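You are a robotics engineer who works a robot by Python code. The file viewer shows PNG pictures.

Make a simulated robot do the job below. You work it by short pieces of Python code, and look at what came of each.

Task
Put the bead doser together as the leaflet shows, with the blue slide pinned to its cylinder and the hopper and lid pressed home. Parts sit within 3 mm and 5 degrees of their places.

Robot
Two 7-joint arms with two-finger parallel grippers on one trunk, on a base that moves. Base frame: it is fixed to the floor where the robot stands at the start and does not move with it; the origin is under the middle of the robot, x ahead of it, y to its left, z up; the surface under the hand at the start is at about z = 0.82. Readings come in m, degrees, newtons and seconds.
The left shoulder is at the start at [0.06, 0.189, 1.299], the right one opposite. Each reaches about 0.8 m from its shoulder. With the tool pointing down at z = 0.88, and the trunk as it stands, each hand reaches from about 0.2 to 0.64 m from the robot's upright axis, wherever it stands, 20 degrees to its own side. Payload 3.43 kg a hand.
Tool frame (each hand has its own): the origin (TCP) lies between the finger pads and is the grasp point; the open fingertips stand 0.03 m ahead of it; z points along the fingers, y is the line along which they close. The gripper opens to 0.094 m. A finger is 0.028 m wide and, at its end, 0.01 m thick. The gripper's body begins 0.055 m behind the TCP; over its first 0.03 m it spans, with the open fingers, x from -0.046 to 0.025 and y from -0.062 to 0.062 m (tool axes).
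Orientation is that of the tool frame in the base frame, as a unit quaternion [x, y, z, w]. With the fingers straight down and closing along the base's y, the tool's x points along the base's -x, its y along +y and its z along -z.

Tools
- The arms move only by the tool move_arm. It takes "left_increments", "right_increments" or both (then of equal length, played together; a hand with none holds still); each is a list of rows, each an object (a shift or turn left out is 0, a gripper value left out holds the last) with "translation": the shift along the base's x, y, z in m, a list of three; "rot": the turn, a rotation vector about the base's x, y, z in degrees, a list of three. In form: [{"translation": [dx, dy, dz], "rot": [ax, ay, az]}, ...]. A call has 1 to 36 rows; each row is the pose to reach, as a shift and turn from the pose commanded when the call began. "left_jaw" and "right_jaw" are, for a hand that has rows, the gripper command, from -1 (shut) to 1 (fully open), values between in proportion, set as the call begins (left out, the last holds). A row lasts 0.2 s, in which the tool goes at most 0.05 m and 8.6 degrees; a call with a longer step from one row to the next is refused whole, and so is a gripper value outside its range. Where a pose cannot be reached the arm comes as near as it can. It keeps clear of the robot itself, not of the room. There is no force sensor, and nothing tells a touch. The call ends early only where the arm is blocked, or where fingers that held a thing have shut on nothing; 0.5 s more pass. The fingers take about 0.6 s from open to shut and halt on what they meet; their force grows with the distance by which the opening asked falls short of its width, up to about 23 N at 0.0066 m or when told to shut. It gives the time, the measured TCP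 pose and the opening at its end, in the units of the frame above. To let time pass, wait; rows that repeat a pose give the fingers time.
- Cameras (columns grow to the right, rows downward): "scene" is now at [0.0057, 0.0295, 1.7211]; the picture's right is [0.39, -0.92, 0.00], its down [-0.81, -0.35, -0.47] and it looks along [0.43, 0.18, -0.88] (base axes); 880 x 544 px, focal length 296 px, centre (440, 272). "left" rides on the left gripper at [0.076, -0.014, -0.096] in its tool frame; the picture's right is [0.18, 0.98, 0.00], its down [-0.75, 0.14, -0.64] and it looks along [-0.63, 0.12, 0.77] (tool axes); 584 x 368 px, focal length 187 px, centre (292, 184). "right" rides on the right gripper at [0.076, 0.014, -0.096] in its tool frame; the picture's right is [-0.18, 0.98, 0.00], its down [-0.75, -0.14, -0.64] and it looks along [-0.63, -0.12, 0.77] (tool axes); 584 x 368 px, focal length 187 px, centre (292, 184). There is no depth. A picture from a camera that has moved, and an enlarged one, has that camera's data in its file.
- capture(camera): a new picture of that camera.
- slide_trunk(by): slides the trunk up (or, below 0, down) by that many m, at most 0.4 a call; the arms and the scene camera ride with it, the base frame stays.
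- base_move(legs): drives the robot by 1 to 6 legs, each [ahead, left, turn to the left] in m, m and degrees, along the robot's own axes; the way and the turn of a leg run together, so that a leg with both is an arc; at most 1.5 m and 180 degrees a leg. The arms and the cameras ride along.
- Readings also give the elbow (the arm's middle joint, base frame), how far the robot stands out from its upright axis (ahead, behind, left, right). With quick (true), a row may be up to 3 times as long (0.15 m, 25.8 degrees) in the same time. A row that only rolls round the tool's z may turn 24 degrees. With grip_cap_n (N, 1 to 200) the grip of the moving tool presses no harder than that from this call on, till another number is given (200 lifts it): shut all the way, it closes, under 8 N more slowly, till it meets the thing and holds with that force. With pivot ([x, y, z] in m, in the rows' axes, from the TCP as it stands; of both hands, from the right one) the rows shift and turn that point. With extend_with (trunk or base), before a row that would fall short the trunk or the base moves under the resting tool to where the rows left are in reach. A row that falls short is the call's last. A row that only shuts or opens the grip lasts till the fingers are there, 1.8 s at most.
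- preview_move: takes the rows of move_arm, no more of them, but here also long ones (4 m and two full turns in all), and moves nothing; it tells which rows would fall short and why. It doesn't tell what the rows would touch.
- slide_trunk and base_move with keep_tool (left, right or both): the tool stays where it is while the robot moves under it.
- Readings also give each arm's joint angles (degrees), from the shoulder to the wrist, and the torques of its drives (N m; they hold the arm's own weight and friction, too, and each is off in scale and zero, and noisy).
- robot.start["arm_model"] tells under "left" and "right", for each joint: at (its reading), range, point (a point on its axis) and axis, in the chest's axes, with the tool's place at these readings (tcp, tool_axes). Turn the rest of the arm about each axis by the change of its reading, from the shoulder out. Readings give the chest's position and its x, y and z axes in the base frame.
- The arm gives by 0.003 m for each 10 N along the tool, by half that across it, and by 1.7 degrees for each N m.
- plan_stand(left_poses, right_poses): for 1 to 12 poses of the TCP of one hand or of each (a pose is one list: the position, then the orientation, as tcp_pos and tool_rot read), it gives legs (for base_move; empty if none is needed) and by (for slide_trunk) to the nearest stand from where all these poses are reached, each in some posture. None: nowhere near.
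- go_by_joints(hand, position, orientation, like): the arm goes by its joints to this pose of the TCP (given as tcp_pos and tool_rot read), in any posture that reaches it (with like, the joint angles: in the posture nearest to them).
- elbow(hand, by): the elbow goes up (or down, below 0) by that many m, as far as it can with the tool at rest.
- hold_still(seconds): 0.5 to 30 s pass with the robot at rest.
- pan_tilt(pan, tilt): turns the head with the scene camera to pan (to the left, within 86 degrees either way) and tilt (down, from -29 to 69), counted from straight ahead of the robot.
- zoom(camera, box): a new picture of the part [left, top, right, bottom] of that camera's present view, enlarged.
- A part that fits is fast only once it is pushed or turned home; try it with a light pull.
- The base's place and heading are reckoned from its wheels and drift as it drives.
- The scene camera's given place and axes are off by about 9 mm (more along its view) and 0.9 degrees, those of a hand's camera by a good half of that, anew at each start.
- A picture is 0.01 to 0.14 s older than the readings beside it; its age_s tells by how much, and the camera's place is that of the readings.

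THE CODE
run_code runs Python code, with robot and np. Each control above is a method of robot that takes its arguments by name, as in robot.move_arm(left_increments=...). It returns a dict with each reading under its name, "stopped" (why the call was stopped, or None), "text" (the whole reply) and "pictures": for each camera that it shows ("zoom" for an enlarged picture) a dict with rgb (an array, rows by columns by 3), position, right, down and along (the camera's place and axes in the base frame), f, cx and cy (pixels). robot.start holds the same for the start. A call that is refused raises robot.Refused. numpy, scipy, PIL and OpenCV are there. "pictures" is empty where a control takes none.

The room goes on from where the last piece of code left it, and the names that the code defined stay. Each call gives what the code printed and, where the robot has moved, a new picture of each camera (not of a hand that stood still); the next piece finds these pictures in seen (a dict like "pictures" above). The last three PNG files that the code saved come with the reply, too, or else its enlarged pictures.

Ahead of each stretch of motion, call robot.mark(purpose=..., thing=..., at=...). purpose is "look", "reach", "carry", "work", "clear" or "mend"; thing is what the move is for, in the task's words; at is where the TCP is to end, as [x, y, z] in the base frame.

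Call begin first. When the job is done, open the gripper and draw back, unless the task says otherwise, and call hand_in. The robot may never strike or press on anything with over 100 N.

Request:
begin()

```text
The code runs in /workdir/runs/start0.
t: 0.0
left_tcp_pos: [0.1441, 0.4398, 1.2084]
left_tool_rot: [0.001, 1.0, 0.0, 0.0]
left_finger_gap: 0.0941
left_joint angles: [71.6, 1.3, 9.5, 131.0, 0.0, 38.1, -71.6]
left_joint torques: [-0.15, -7.08, -5.78, -4.32, 0.02, 0.03, -0.04]
left_elbow: [0.0812, 0.2545, 1.6077]
right_tcp_pos: [0.3505, 0.0185, 1.1786]
right_tool_rot: [0.0, 1.0, -0.001, 0.001]
right_finger_gap: 0.0939
right_joint angles: [-35.5, 16.5, 13.7, 110.1, 0.0, 39.7, 35.5]
right_joint torques: [-0.28, -8.24, -5.27, -3.46, 0.02, -0.25, -0.15]
right_elbow: [0.1855, -0.1012, 1.5703]
trunk travel left (down, up): [-0.871, 0.119]
robot x, y, heading: [0.0003, -0.0022, -0.0]
stands out: [0.404, 0.23, 0.501, 0.279]
chest position: [0.0001, 0.0012, 1.2971]
chest axes: [[1.0, 0.0, -0.0005], [0.0, 1.0, -0.0012], [0.0005, 0.0012, 1.0]]
head pan, tilt: [23.0, 61.9]
at 0 s; pictures: scene, right, left
```

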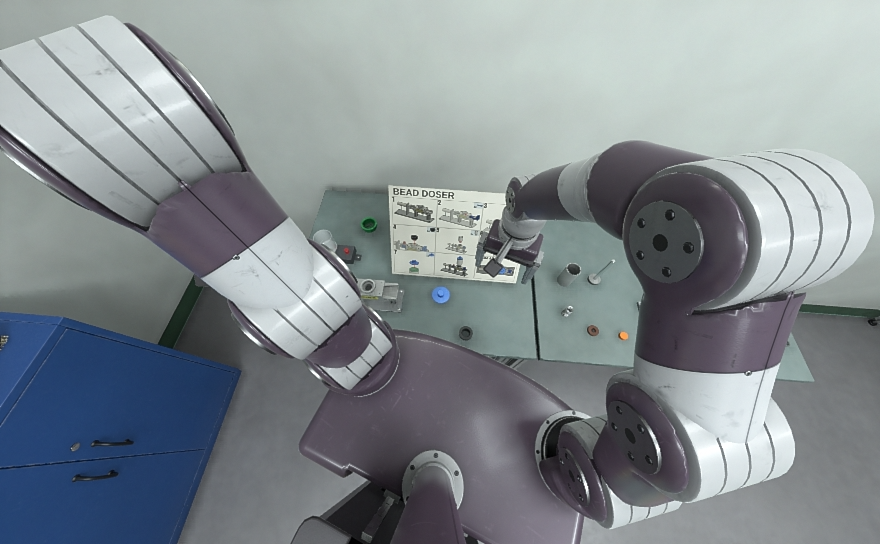

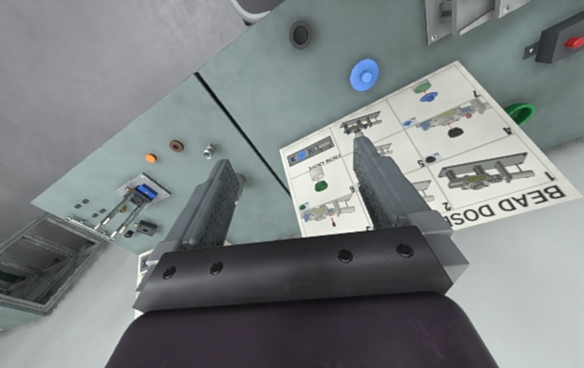

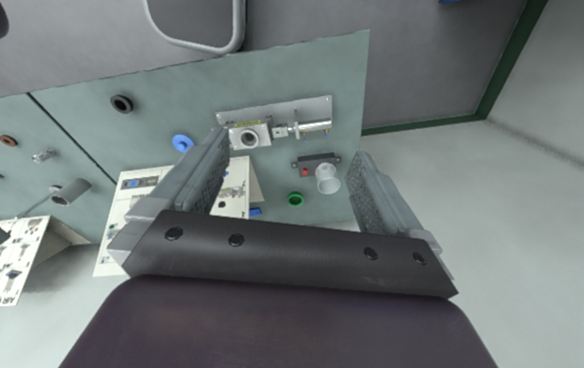

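```python
print(robot.start.keys())
print(robot.start['arm_model'])
z=robot.zoom(camera='scene',box=[380,175,530,290])
z=robot.zoom(camera='right',box=[270,50,584,250])
z=robot.zoom(camera='left',box=[200,80,370,230])
```

```text
dict_keys(['stopped', 'text', 't', 'left_tcp_pos', 'left_tool_rot', 'left_finger_gap', 'left_joint angles', 'left_joint torques', 'left_elbow', 'right_tcp_pos', 'right_tool_rot', 'right_finger_gap', 'right_joint angles', 'right_joint torques', 'right_elbow', 'trunk travel left (down, up)', 'robot x, y, heading', 'stands out', 'chest position', 'chest axes', 'head pan, tilt', 'pictures', 'arm_model'])
{'left': {'at': [71.62, 1.35, 9.51, 131.0, 0.0, 38.14, -71.61], 'range': [[-129.0, 129.0], [-18.0, 155.0], [-26.0, 95.0], [2.0, 147.0], [-164.0, 164.0], [-115.0, 55.0], [-172.0, 172.0]], 'point': [[0.0594, 0.1874, -0.0994], [0.0594, 0.1873, 0.0006], [0.0604, 0.1907, 0.1594], [0.0805, 0.2512, 0.3088], [0.106, 0.3279, 0.2623], [0.1419, 0.4358, 0.1178], [0.142, 0.4359, 0.0478]], 'axis': [[-0.0005, -0.0012, 1.0], [-0.949, 0.3154, -0.0001], [-0.949, 0.3154, -0.0001], [-0.949, 0.3154, -0.0001], [-0.1952, -0.587, 0.7857], [-0.949, 0.3154, -0.0001], [-0.0005, -0.0012, 1.0]], 'slides': [False, False, False, False, False, False, False], 'tcp': [0.142, 0.4361, -0.0872], 'tool_axes': [[-1.0, 0.0, -0.0005], [0.0, 1.0, 0.0012], [0.0005, 0.0012, -1.0]]}, 'right': {'at': [-35.47, 16.53, 13.66, 110.11, 0.0, 39.7, 35.46], 'range': [[-129.0, 129.0], [-18.0, 155.0], [-26.0, 95.0], [2.0, 147.0], [-164.0, 164.0], [-115.0, 55.0], [-172.0, 172.0]], 'point': [[0.0594, -0.1902, -0.0998], [0.0594, -0.1903, 0.0002], [0.0961, -0.1643, 0.1525], [0.1854, -0.1007, 0.2724], [0.2522, -0.0531, 0.228], [0.348, 0.0152, 0.0866], [0.348, 0.0153, 0.0166]], 'axis': [[0.0005, 0.0012, -1.0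], [-0.5802, 0.8145, 0.0006], [-0.5802, 0.8145, 0.0006], [-0.5802, 0.8145, 0.0006], [0.5206, 0.3715, -0.7687], [-0.5802, 0.8145, 0.0006], [0.0005, 0.0012, -1.0]], 'slides': [False, False, False, False, False, False, False], 'tcp': [0.3481, 0.0155, -0.1184], 'tool_axes': [[-1.0, -0.0001, -0.0005], [-0.0001, 1.0, 0.0012], [0.0005, 0.0012, -1.0]]}}
at 0 s; pictures: 002_zoom.png, 003_zoom.png, 004_zoom.png
```

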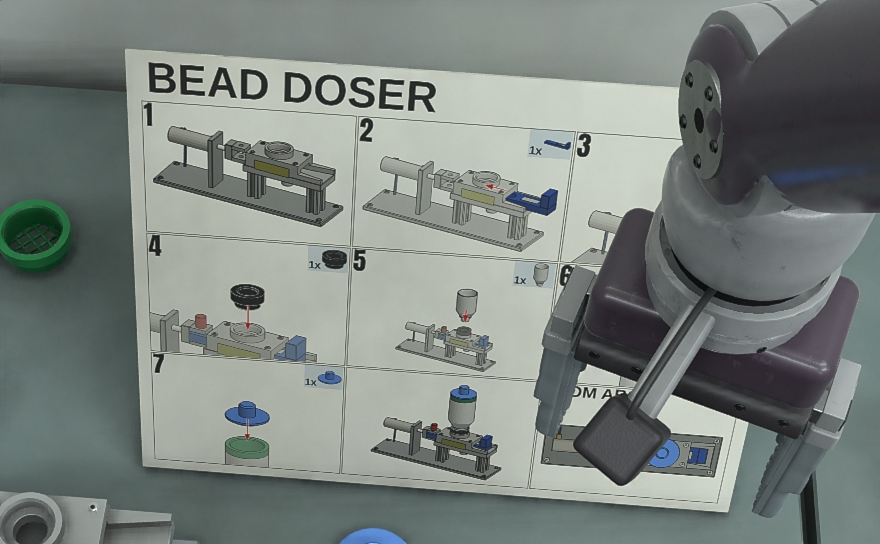

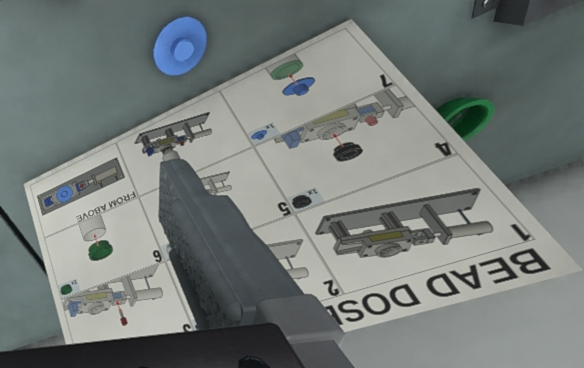

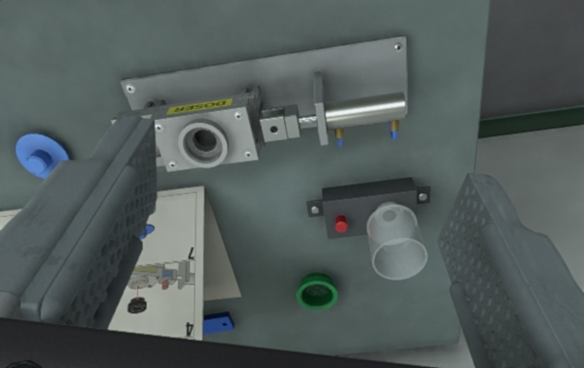

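```python
from PIL import Image
def zs(cam,box,name,rot=0,scale=1):
    z=robot.zoom(camera=cam,box=box)['pictures']['zoom']
    im=Image.fromarray(z['rgb'].astype(np.uint8))
    if rot: im=im.rotate(rot,expand=True)
    if scale!=1: im=im.resize((int(im.width*scale),int(im.height*scale)),Image.LANCZOS)
    im.save(name)
    return z
z=zs('scene',[400,190,490,246],'a.png',scale=1.5)
print({k:v for k,v in z.items() if k!='rgb'},z['rgb'].shape)
z=zs('scene',[400,222,490,278],'b.png',scale=1.5)
z=zs('right',[280,135,400,235],'c.png',rot=180,scale=2)
```

```text
{'position': array([0.0057, 0.0295, 1.7211]), 'right': array([ 3.908e-01, -9.205e-01,  9.000e-04]), 'down': array([-0.8125, -0.3454, -0.4697]), 'along': array([ 0.4326,  0.1829, -0.8828]), 'f': 2880.7, 'cx': 391.4, 'cy': 796.6, 'age_s': 0.021} (544, 880, 3)
at 0 s; pictures: a.png, b.png, c.png
```

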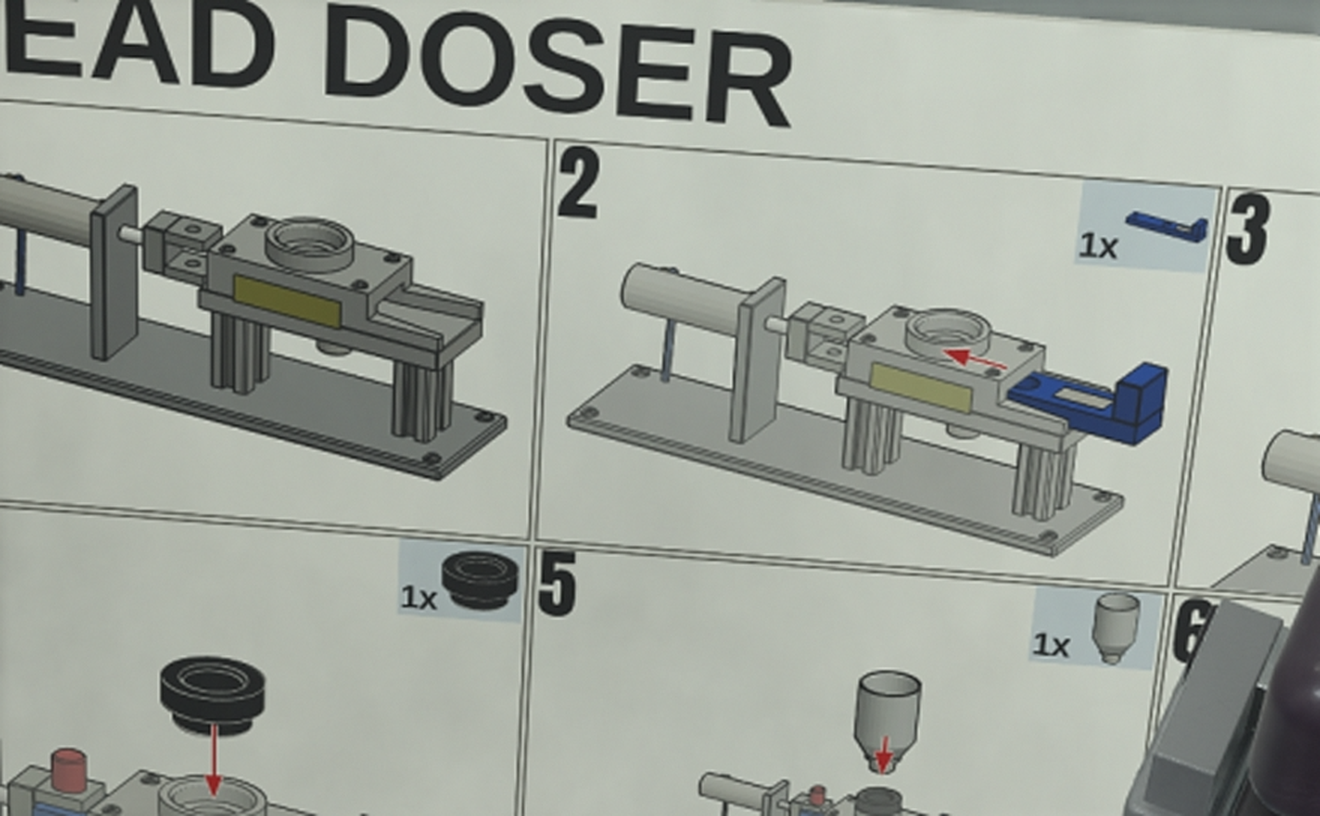

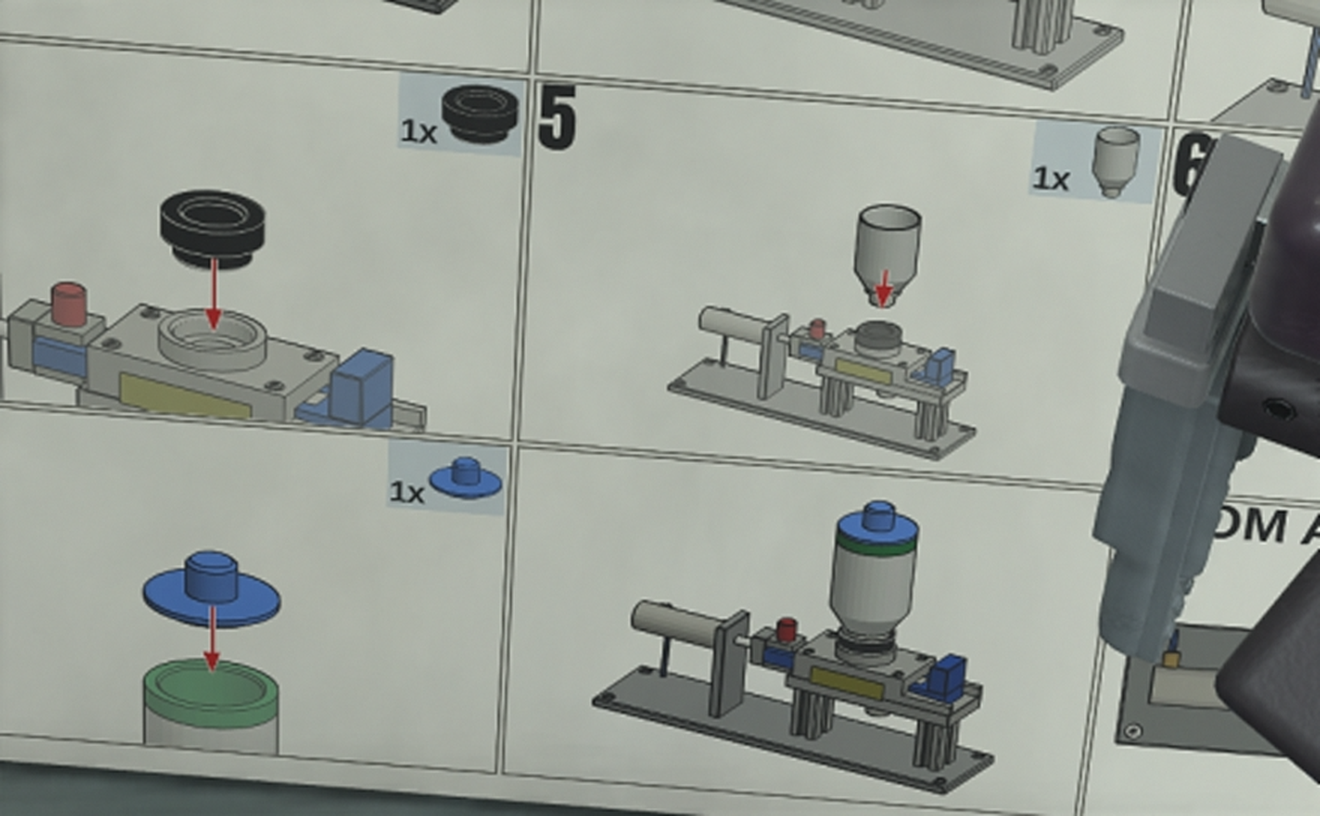

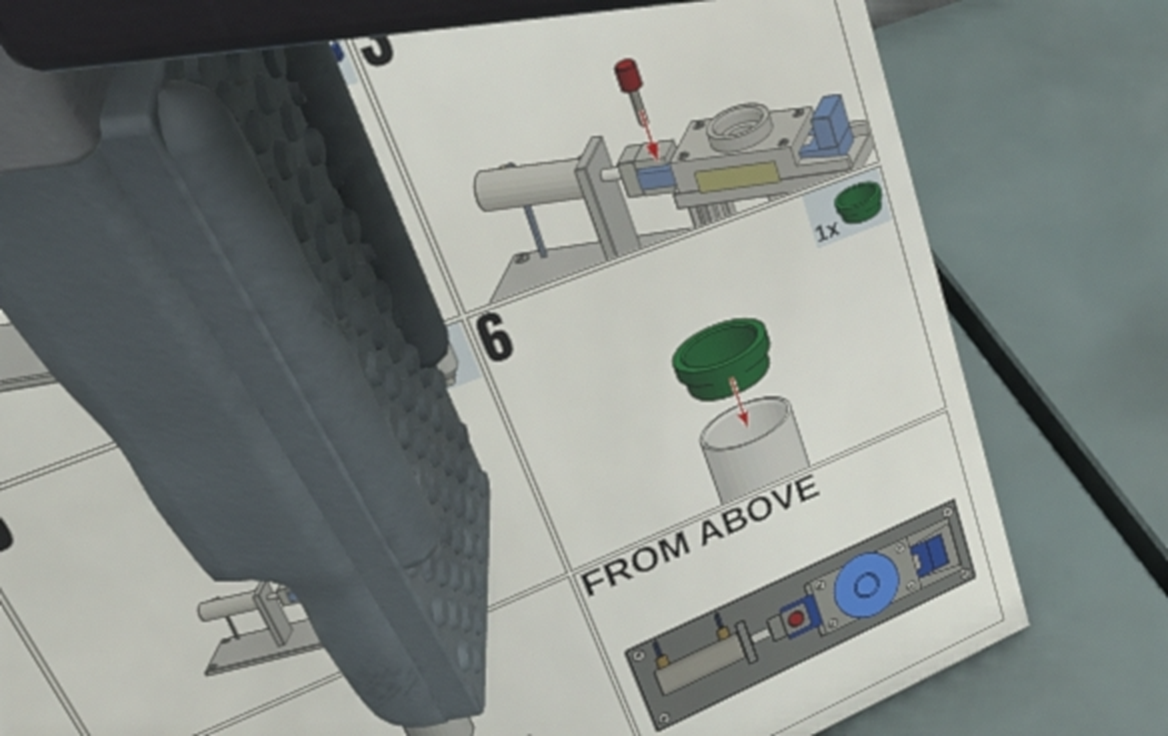

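```python
from scipy.spatial.transform import Rotation as R
def ray(p,u,v):
    d=np.array(p['along'])+np.array(p['right'])*(u-p['cx'])/p['f']+np.array(p['down'])*(v-p['cy'])/p['f']
    return np.array(p['position']),d/np.linalg.norm(d)
def onz(p,u,v,z):
    o,d=ray(p,u,v); return o+d*(z-o[2])/d[2]
def proj(p,X):
    d=np.array(X,float)-np.array(p['position'])
    w=d@np.array(p['along'])
    return np.stack([p['cx']+p['f']*(d@np.array(p['right']))/w,p['cy']+p['f']*(d@np.array(p['down']))/w],-1)
def tri(*obs):
    A=np.zeros((3,3));b=np.zeros(3);rs=[]
    for p,u,v in obs:
        o,d=ray(p,u,v);M=np.eye(3)-np.outer(d,d);A+=M;b+=M@o;rs.append((o,M))
    X=np.linalg.solve(A,b)
    return X,[float(np.linalg.norm(M@(X-o))) for o,M in rs]
np.set_printoptions(precision=4,suppress=True)
S1=zs('scene',[305,205,445,320],'a.png')
L1=zs('left',[205,85,345,173],'b.png',scale=2)
L2=zs('left',[225,140,365,228],'c.png',scale=2)
for p in (S1,L1,L2): print({k:v for k,v in p.items() if k!='rgb'},p['rgb'].shape)
```

```text
{'position': array([0.0057, 0.0295, 1.7211]), 'right': array([ 0.3908, -0.9205,  0.0009]), 'down': array([-0.8125, -0.3454, -0.4697]), 'along': array([ 0.4326,  0.1829, -0.8828]), 'f': 1402.8, 'cx': 747.5, 'cy': 316.9, 'age_s': 0.021} (544, 880, 3)
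{'position': array([0.0676, 0.4242, 1.3062]), 'right': array([-0.1834,  0.983 , -0.0008]), 'down': array([0.7544, 0.1413, 0.641 ]), 'along': array([ 0.6302,  0.117 , -0.7676]), 'f': 780.3, 'cx': 362.9, 'cy': 413.4, 'age_s': 0.029} (368, 584, 3)
{'position': array([0.0676, 0.4242, 1.3062]), 'right': array([-0.1834,  0.983 , -0.0008]), 'down': array([0.7544, 0.1413, 0.641 ]), 'along': array([ 0.6302,  0.117 , -0.7676]), 'f': 780.3, 'cx': 279.5, 'cy': 184.0, 'age_s': 0.029} (368, 584, 3)
at 0 s; pictures: a.png, b.png, c.png
```

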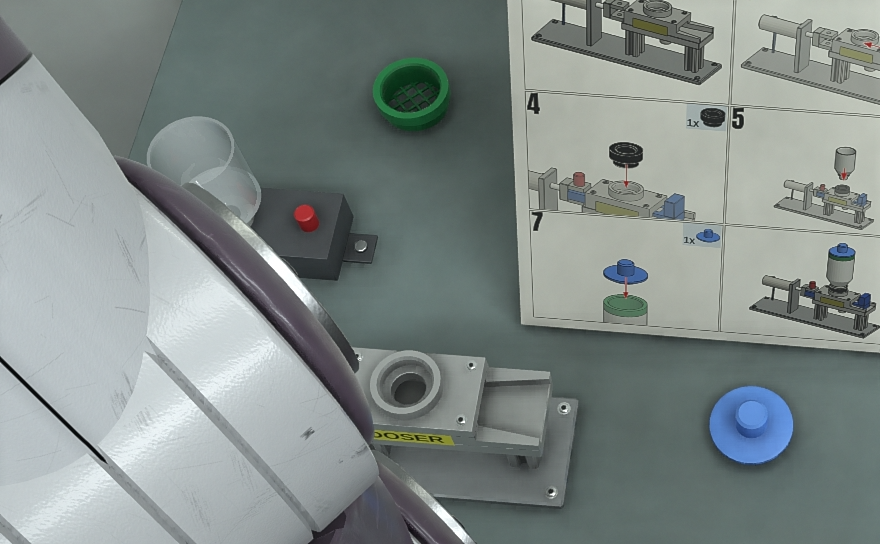

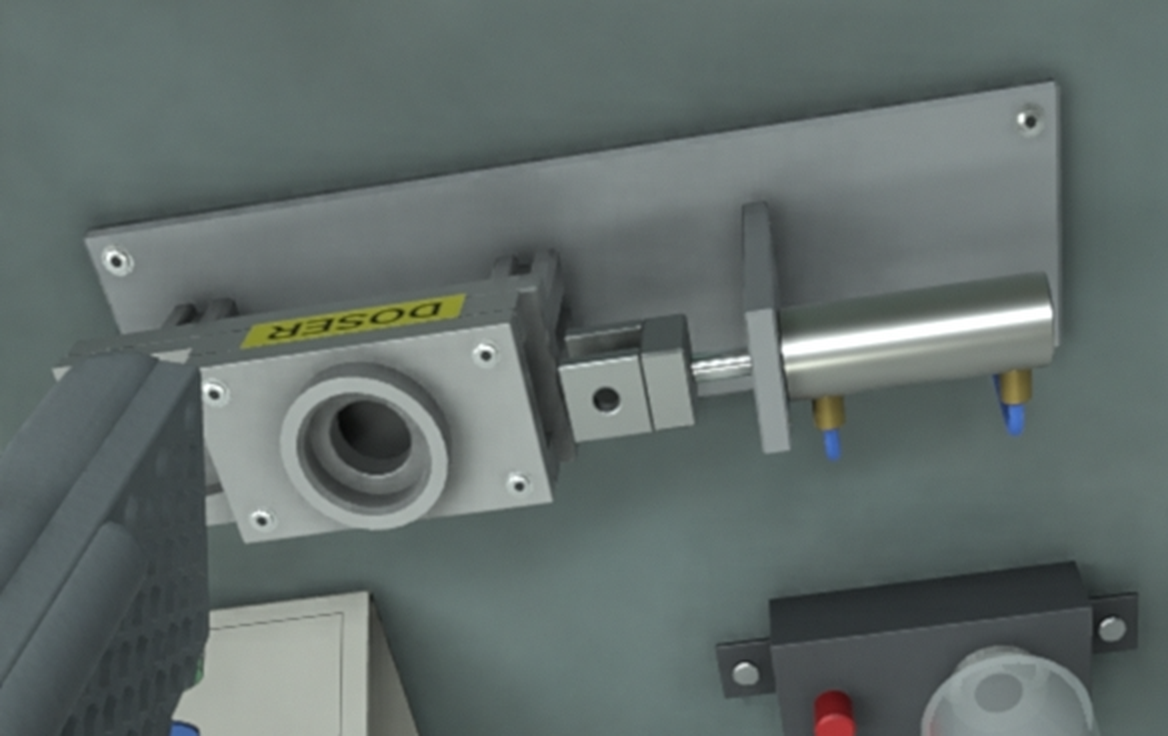

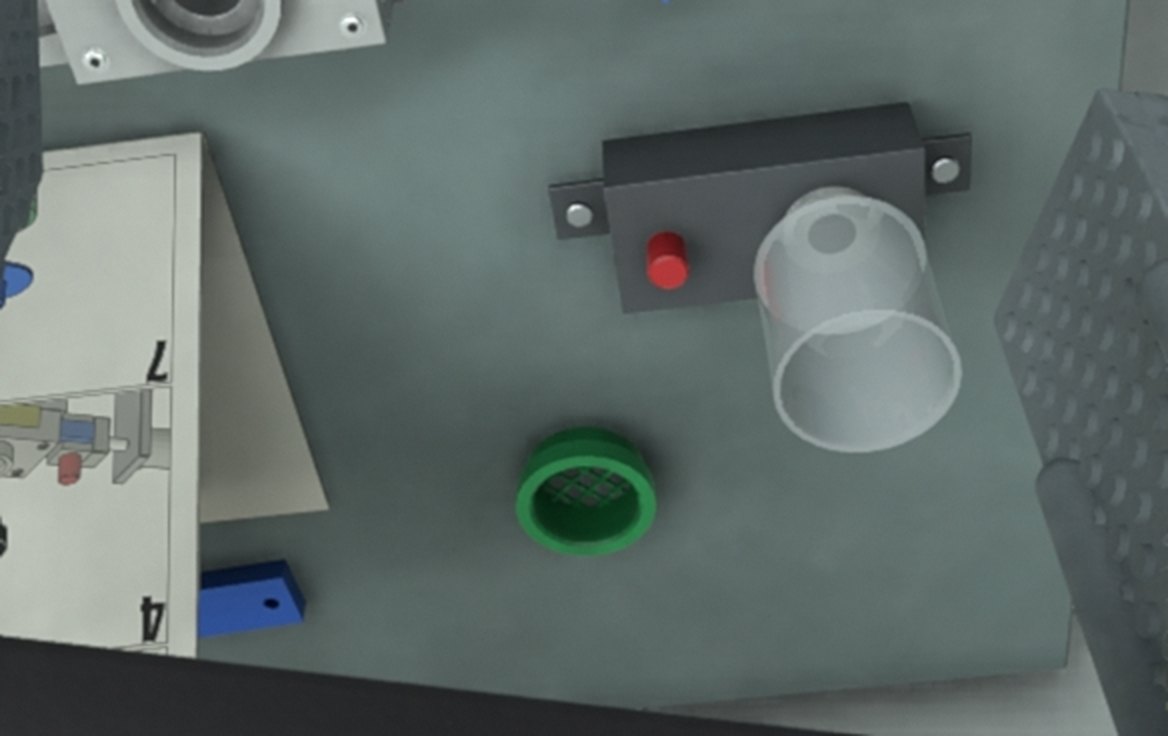

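```python
pts={'hs_nr':((461,420),L1,(214,393)),'hs_fr':((472,366),L1,(261,520)),'pl_nr':((552,492),L1,(117,261)),
'pin':((304,213),L2,(668,271)),'sieve':((411,90),L2,(586,505)),'holdscrew':((361,245),L2,(579,215)),'leafBL':((521,324),L2,(202,133)),'hop':((191,157),L2,(867,380)),'collar':((405,382),L1,(364,452))}
for k,(a,L,b) in pts.items():
    print(k,*tri((S1,*a),(L,b[0]/2,b[1]/2)))
P0=robot.start['pictures']
for k in P0: print(k,{a:v for a,v in P0[k].items() if a!='rgb'})
print('slide hole',onz(L2,271/2,603/2,0.832), 'corners',onz(L2,290/2,575/2,0.832),onz(L2,303/2,621/2,0.832),onz(L2,286/2,561/2,0.82))
print('leaf back',onz(L2,328/2,509/2,0.82))
print('table far corner',onz(L2,1065/2,665/2,0.82),onz(L2,650/2,708/2,0.82))
print('lid',tri((P0['scene'],441,294),(P0['right'],366,77),(P0['left'],182,144)))
print('seal',tri((P0['scene'],465,332),(P0['right'],301,35),(P0['left'],121,104)))
print('leaf BR',tri((P0['scene'],516,283),(P0['right'],279,150)),'BL',tri((P0['scene'],392,273),(P0['right'],458,61)))
for uv in [(388,185),(326,186),(800,380),(538,360),(560,218)]:
    print(uv,onz(P0['scene'],*uv,0.82))
S2=zs('scene',[415,270,495,350],'a.png')
R1=zs('right',[275,10,395,100],'b.png',scale=2)
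L3=zs('left',[80,120,280,290],'c.png',scale=2)
```

```text
hs_nr [0.2582 0.3271 0.931 ] [0.00012413342194059074, 0.00012413342194075375]
hs_fr [0.2935 0.3386 0.9303] [0.00010757963990593872, 0.00010757963990598959]
pl_nr [0.2632 0.2784 0.8477] [0.0007791096797806562, 0.0007791096797805583]
pin [0.3655 0.5173 0.8888] [0.002765597926251995, 0.002765597926252041]
sieve [0.5055 0.5178 0.8597] [0.002410730330054123, 0.0024107303300540542]
holdscrew [0.3759 0.4894 0.848 ] [0.0025161534966576756, 0.002516153496657831]
leafBL [0.3666 0.3555 0.845 ] [0.0007136984577721159, 0.0007136984577720678]
hop [0.3457 0.5696 0.9552] [0.0021462143358138668, 0.002146214335813916]
collar [0.2633 0.3669 0.9408] [0.0006827090575803983, 0.0006827090575803508]
scene {'position': array([0.0057, 0.0295, 1.7211]), 'right': array([ 0.3908, -0.9205,  0.0009]), 'down': array([-0.8125, -0.3454, -0.4697]), 'along': array([ 0.4326,  0.1829, -0.8828]), 'f': 296.5, 'cx': 440.0, 'cy': 272.0, 'age_s': 0.021}
right {'position': array([0.2724, 0.0328, 1.2761]), 'right': array([ 0.1847,  0.9828, -0.0003]), 'down': array([ 0.7544, -0.1415,  0.6409]), 'along': array([ 0.6299, -0.1187, -0.7676]), 'f': 187.1, 'cx': 292.0, 'cy': 184.0, 'age_s': 0.039}
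left {'position': array([0.0676, 0.4242, 1.3062]), 'right': array([-0.1834,  0.983 , -0.0008]), 'down': array([0.7544, 0.1413, 0.641 ]), 'along': array([ 0.6302,  0.117 , -0.7676]), 'f': 187.1, 'cx': 292.0, 'cy': 184.0, 'age_s': 0.029}
slide hole [0.6172 0.3937 0.832 ] corners [0.597  0.4008 0.832 ] [0.6269 0.4089 0.832 ] [0.6014 0.3977 0.82  ]
leaf back [0.5647 0.4134 0.82  ]
table far corner [0.6053 0.7724 0.82  ] [0.6745 0.583  0.82  ]
lid (array([0.3705, 0.1719, 0.8359]), [0.007655416821505328, 0.007771253380805026, 0.004342428932758283])
seal (array([0.2799, 0.053 , 0.8438]), [0.009123700463328771, 0.00823575554618885, 0.002731171410703984])
leaf BR (array([ 0.4547, -0.0294,  0.9287]), [0.005638702098367291, 0.005638702098367171]) BL (array([0.3934, 0.3789, 0.7885]), [0.0012140704966761048, 0.0012140704966762633])
(388, 185) [0.7343 0.5685 0.82  ]
(326, 186) [0.6306 0.798  0.82  ]
(800, 380) [ 0.5288 -0.8782  0.82  ]
(538, 360) [ 0.2884 -0.1679  0.82  ]
(560, 218) [ 0.841  -0.1138  0.82  ]
at 0 s; pictures: a.png, b.png, c.png
```

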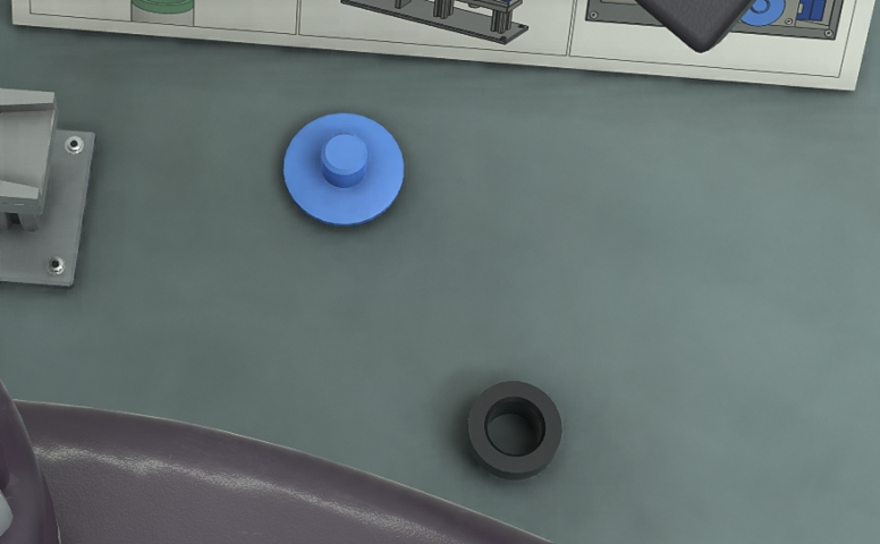

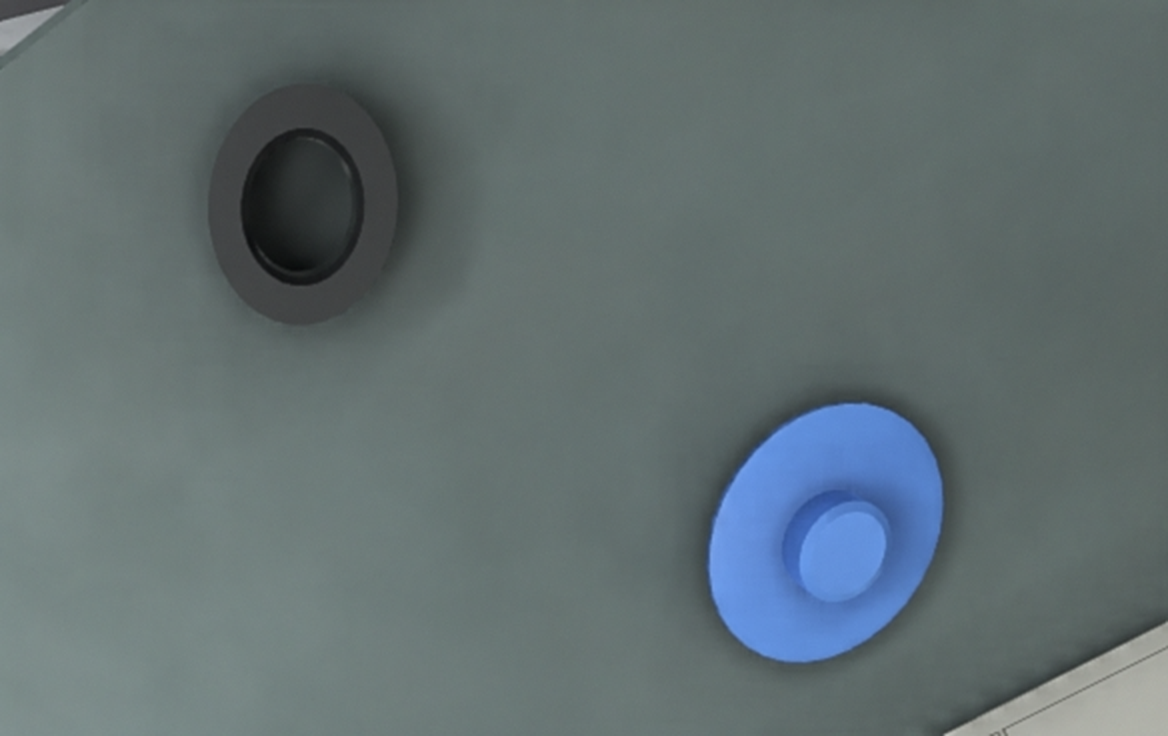

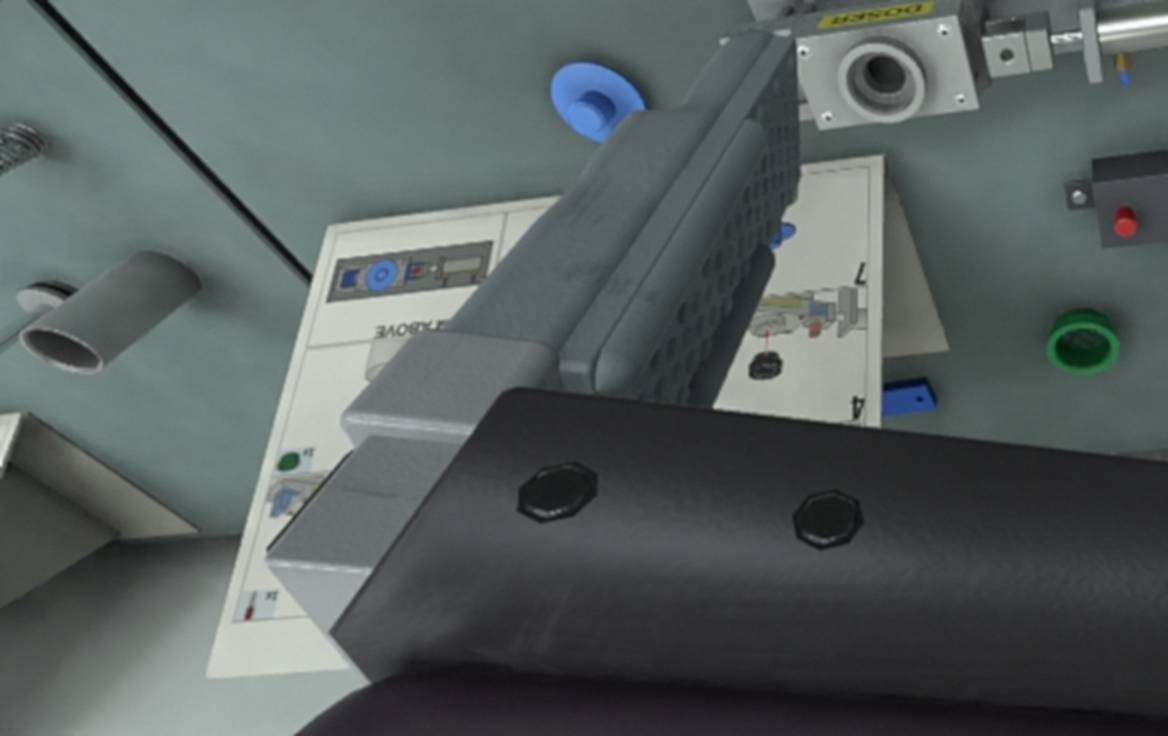

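```python
from scipy.optimize import least_squares
S0=zs('scene',[380,175,530,290],'a.png')
for uv in [(800,305),(879,312),(805,313),(200,283),(160,345)]:
    print(uv,onz(P0['scene'],*uv,0.0),onz(P0['scene'],*uv,0.1))
obs=[(S0,(125,49),(0,1)),(S0,(143,467),(0,0)),(S0,(729,512),(1,0)),
(L3,(207/2,677/2),(1,1)),(L3,(329/2,226/2),(1,0)),(L3,(884/2,155/2),(0,0))]
def corner(x,a,b):
    th=x[3];u=np.array([np.sin(th),-np.cos(th),0]);n=np.array([np.cos(th),np.sin(th),0])
    return x[:3]+u*a*x[4]+b*x[5]*(n*np.cos(x[6])+np.array([0,0,np.sin(x[6])]))
def res(x):
    return np.concatenate([(proj(p,corner(x,*ab))-np.array(uv))/p['f'] for p,uv,ab in obs]+[[(x[2]-0.825)*1]])
r=least_squares(res,[0.37,0.36,0.82,0.3,0.45,0.33,0.9])
print(r.x,np.degrees(r.x[[3,6]]),r.fun)
for ab in [(0,0),(1,0),(0,1),(1,1)]: print(ab,corner(r.x,*ab))
R2=zs('right',[400,60,584,230],'b.png',scale=2)
```

```text
(800, 305) [ 1.5106 -1.7638  0.    ] [ 1.4232 -1.6596  0.1   ]
(879, 312) [ 1.6481 -2.2049  0.    ] [ 1.5526 -2.075   0.1   ]
(805, 313) [ 1.4626 -1.785   0.    ] [ 1.378  -1.6796  0.1   ]
(200, 283) [0.1702 1.7778 0.    ] [0.1607 1.6762 0.1   ]
(160, 345) [-0.2294  1.6952 -0.    ] [-0.2157  1.5984  0.1   ]
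[0.3735 0.3556 0.8315 0.3244 0.4158 0.2975 1.0464] [18.587 59.955] [ 0.002   0.002   0.0045  0.0006  0.0035 -0.0026  0.0002  0.0012  0.0016
 -0.0035  0.0039 -0.001   0.0065]
(0, 0) [0.3735 0.3556 0.8315]
(1, 0) [ 0.506  -0.0385  0.8315]
(0, 1) [0.5146 0.403  1.089 ]
(1, 1) [0.6472 0.0089 1.089 ]
at 0 s; pictures: a.png, b.png
```

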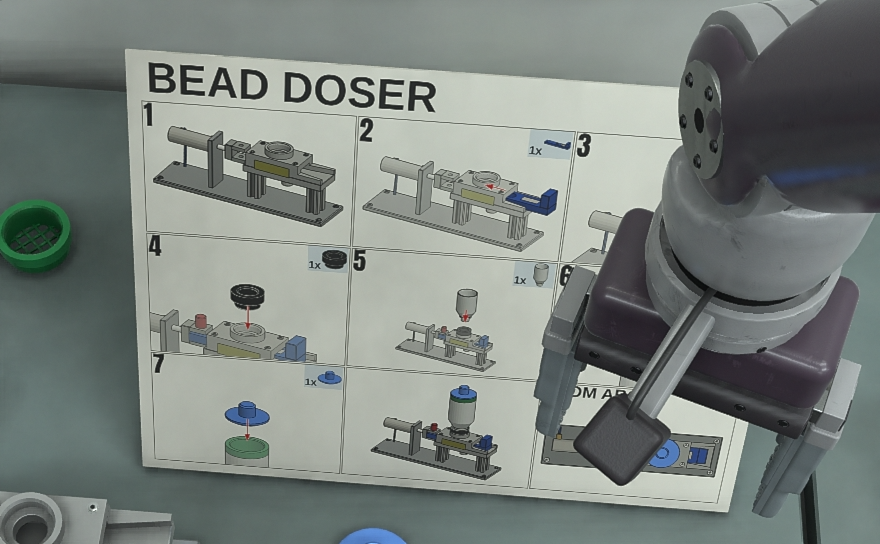

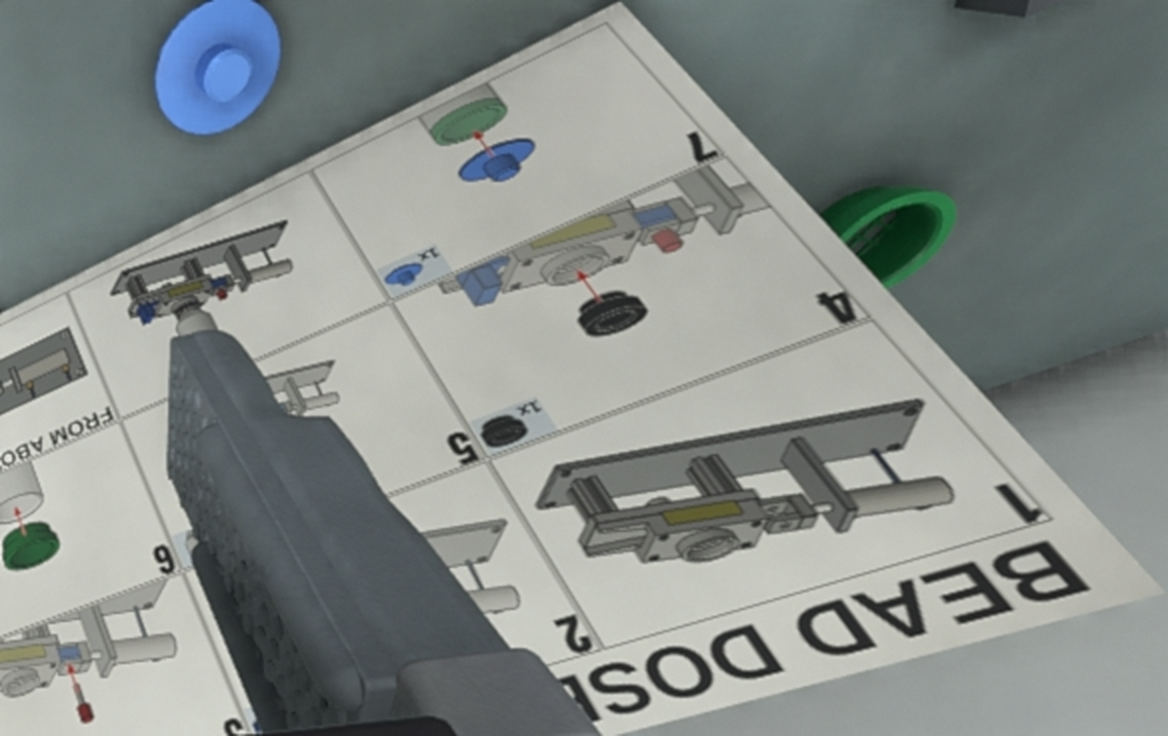

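```python
th=np.radians(18.3)
N=np.array([np.cos(th),np.sin(th),0]);M=np.array([-np.sin(th),np.cos(th),0]);Z=np.array([0,0,1.])
def T(n,m,z): return N*n+M*m+Z*z
def nm(p): p=np.array(p);return np.array([p@N,p@M,p[2]])
def down(yaw): return R.from_euler('z',yaw,degrees=True)*R.from_quat([0,1,0,0])
for yaw in (18.3,198.3):
    print(robot.plan_stand(left_poses=[list(T(0.71,0.06,0.87))+list(down(yaw).as_quat())])['text'])
for z in (0.1,0.2,0.3,0.4):
    print(z,[onz(P0['left'],*uv,z) for uv in [(243,0),(243,35),(228,53),(170,42),(148,20)]],[onz(P0['right'],*uv,z) for uv in [(232,0),(250,24),(280,3)]])
zs('left',[100,0,380,110],'a.png',scale=2)
zs('right',[150,0,330,110],'b.png',scale=2)
zs('scene',[460,335,600,420],'c.png');
```

```text
legs: [[0.15, 0.15, 0.0]]
by: -0.1
legs: [[0.15, 0.15, 0.0]]
by: -0.1
0.1 [array([0.0127, 0.1831, 0.1   ]), array([0.1407, 0.1854, 0.1   ]), array([0.231 , 0.1086, 0.1   ]), array([ 0.2381, -0.1832,  0.1   ]), array([ 0.1675, -0.2688,  0.1   ])] [array([ 0.1283, -0.2152,  0.1   ]), array([ 0.2217, -0.1624,  0.1   ]), array([ 0.1777, -0.0052,  0.1   ])]
0.2 [array([0.0172, 0.2031, 0.2   ]), array([0.1346, 0.2052, 0.2   ]), array([0.2174, 0.1348, 0.2   ]), array([ 0.224 , -0.1328,  0.2   ]), array([ 0.1592, -0.2113,  0.2   ])] [array([ 0.1406, -0.1941,  0.2   ]), array([ 0.226 , -0.1458,  0.2   ]), array([ 0.1857, -0.002 ,  0.2   ])]
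0.3 [array([0.0218, 0.2231, 0.3   ]), array([0.1286, 0.225 , 0.3   ]), array([0.2039, 0.1609, 0.3   ]), array([ 0.2099, -0.0825,  0.3   ]), array([ 0.151 , -0.1539,  0.3   ])] [array([ 0.1528, -0.173 ,  0.3   ]), array([ 0.2303, -0.1292,  0.3   ]), array([0.1938, 0.0013, 0.3   ])]
0.4 [array([0.0263, 0.2431, 0.4   ]), array([0.1225, 0.2448, 0.4   ]), array([0.1904, 0.1871, 0.4   ]), array([ 0.1957, -0.0321,  0.4   ]), array([ 0.1427, -0.0964,  0.4   ])] [array([ 0.1651, -0.1519,  0.4   ]), array([ 0.2346, -0.1126,  0.4   ]), array([0.2018, 0.0045, 0.4   ])]
at 0 s; pictures: scene, a.png, b.png, c.png
```

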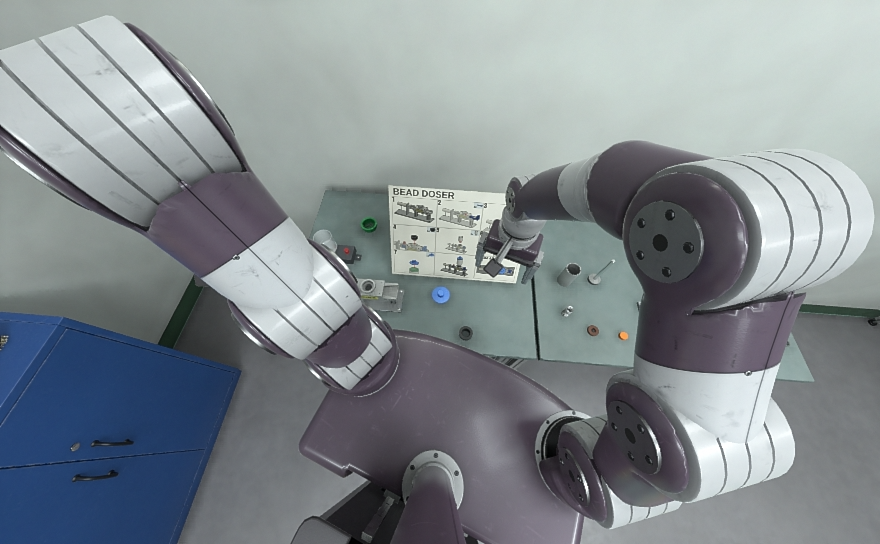

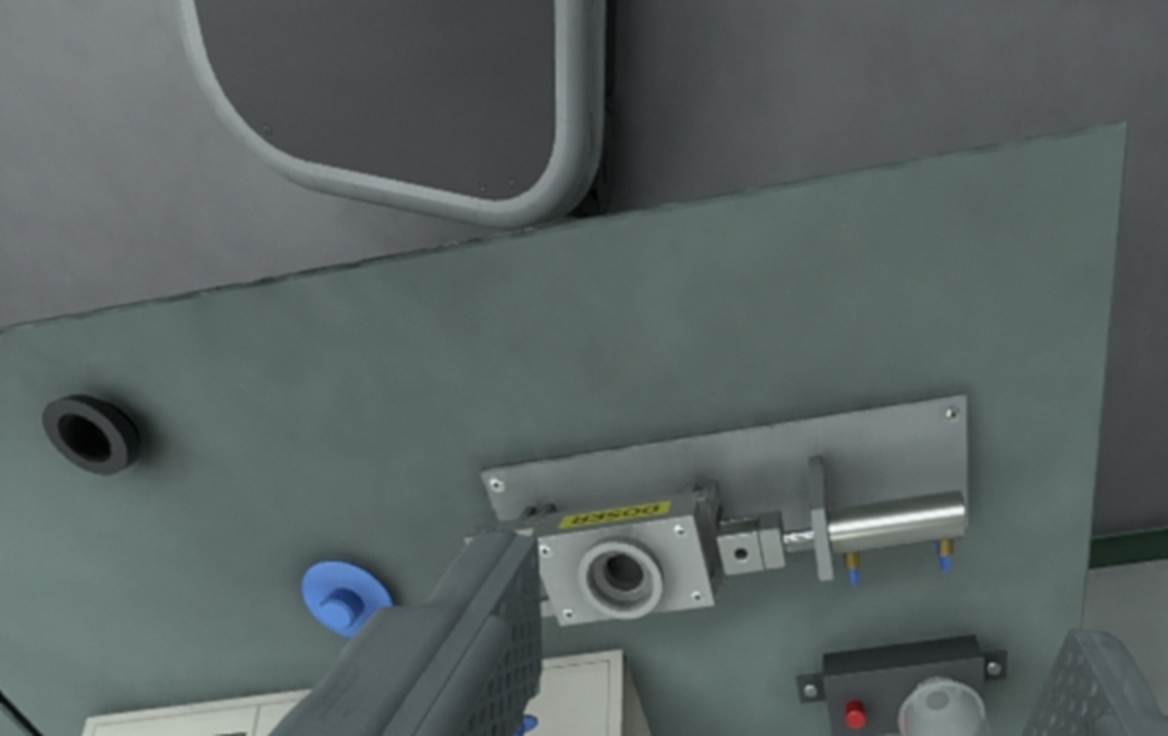

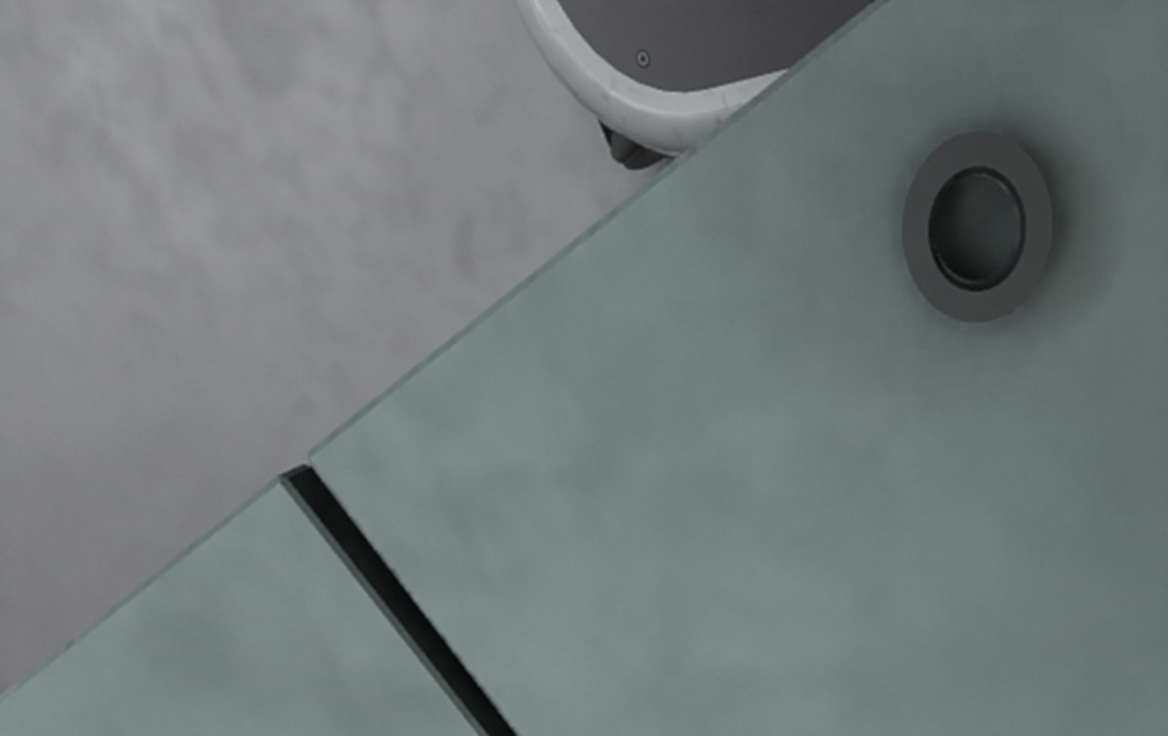

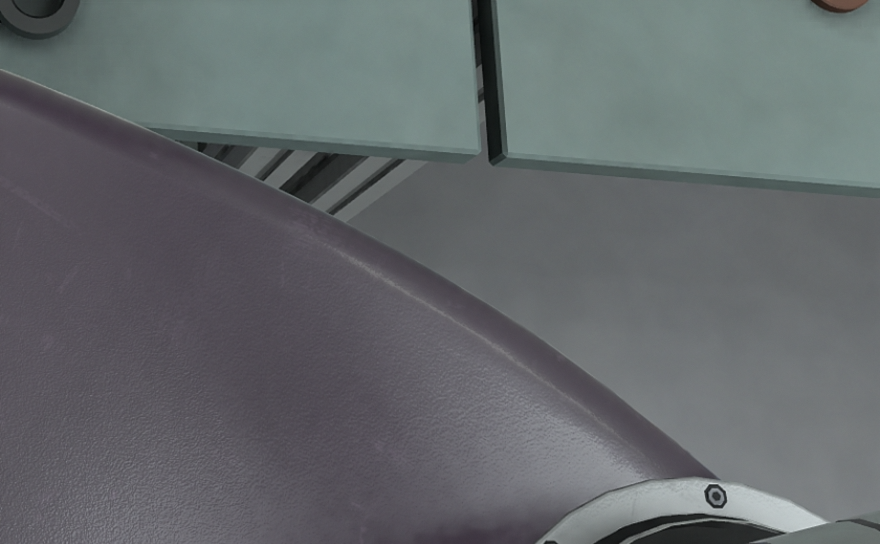

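```python
import cv2
LX=r.x.copy()
def rect_leaf(p,a0,a1,b0,b1,res=0.0001):
    W=int((a1-a0)*LX[4]/res);H=int((b1-b0)*LX[5]/res)
    src=np.float32([proj(p,corner(LX,a,b)) for a,b in [(a0,b1),(a1,b1),(a1,b0),(a0,b0)]])
    Hm=cv2.getPerspectiveTransform(src,np.float32([[0,0],[W,0],[W,H],[0,H]]))
    return cv2.warpPerspective(p['rgb'].astype(np.uint8),Hm,(W,H),flags=cv2.INTER_CUBIC)
z=robot.zoom(camera='right',box=[275,125,355,175])['pictures']['zoom']
Image.fromarray(rect_leaf(z,0.65,1.02,0.03,0.27,0.00011)).save('a.png')
zs('scene',[438,196,488,228],'b.png',scale=1.5)
zs('scene',[475,205,555,290],'c.png',scale=1.5);
```

```text
at 0 s; pictures: a.png, b.png, c.png
```

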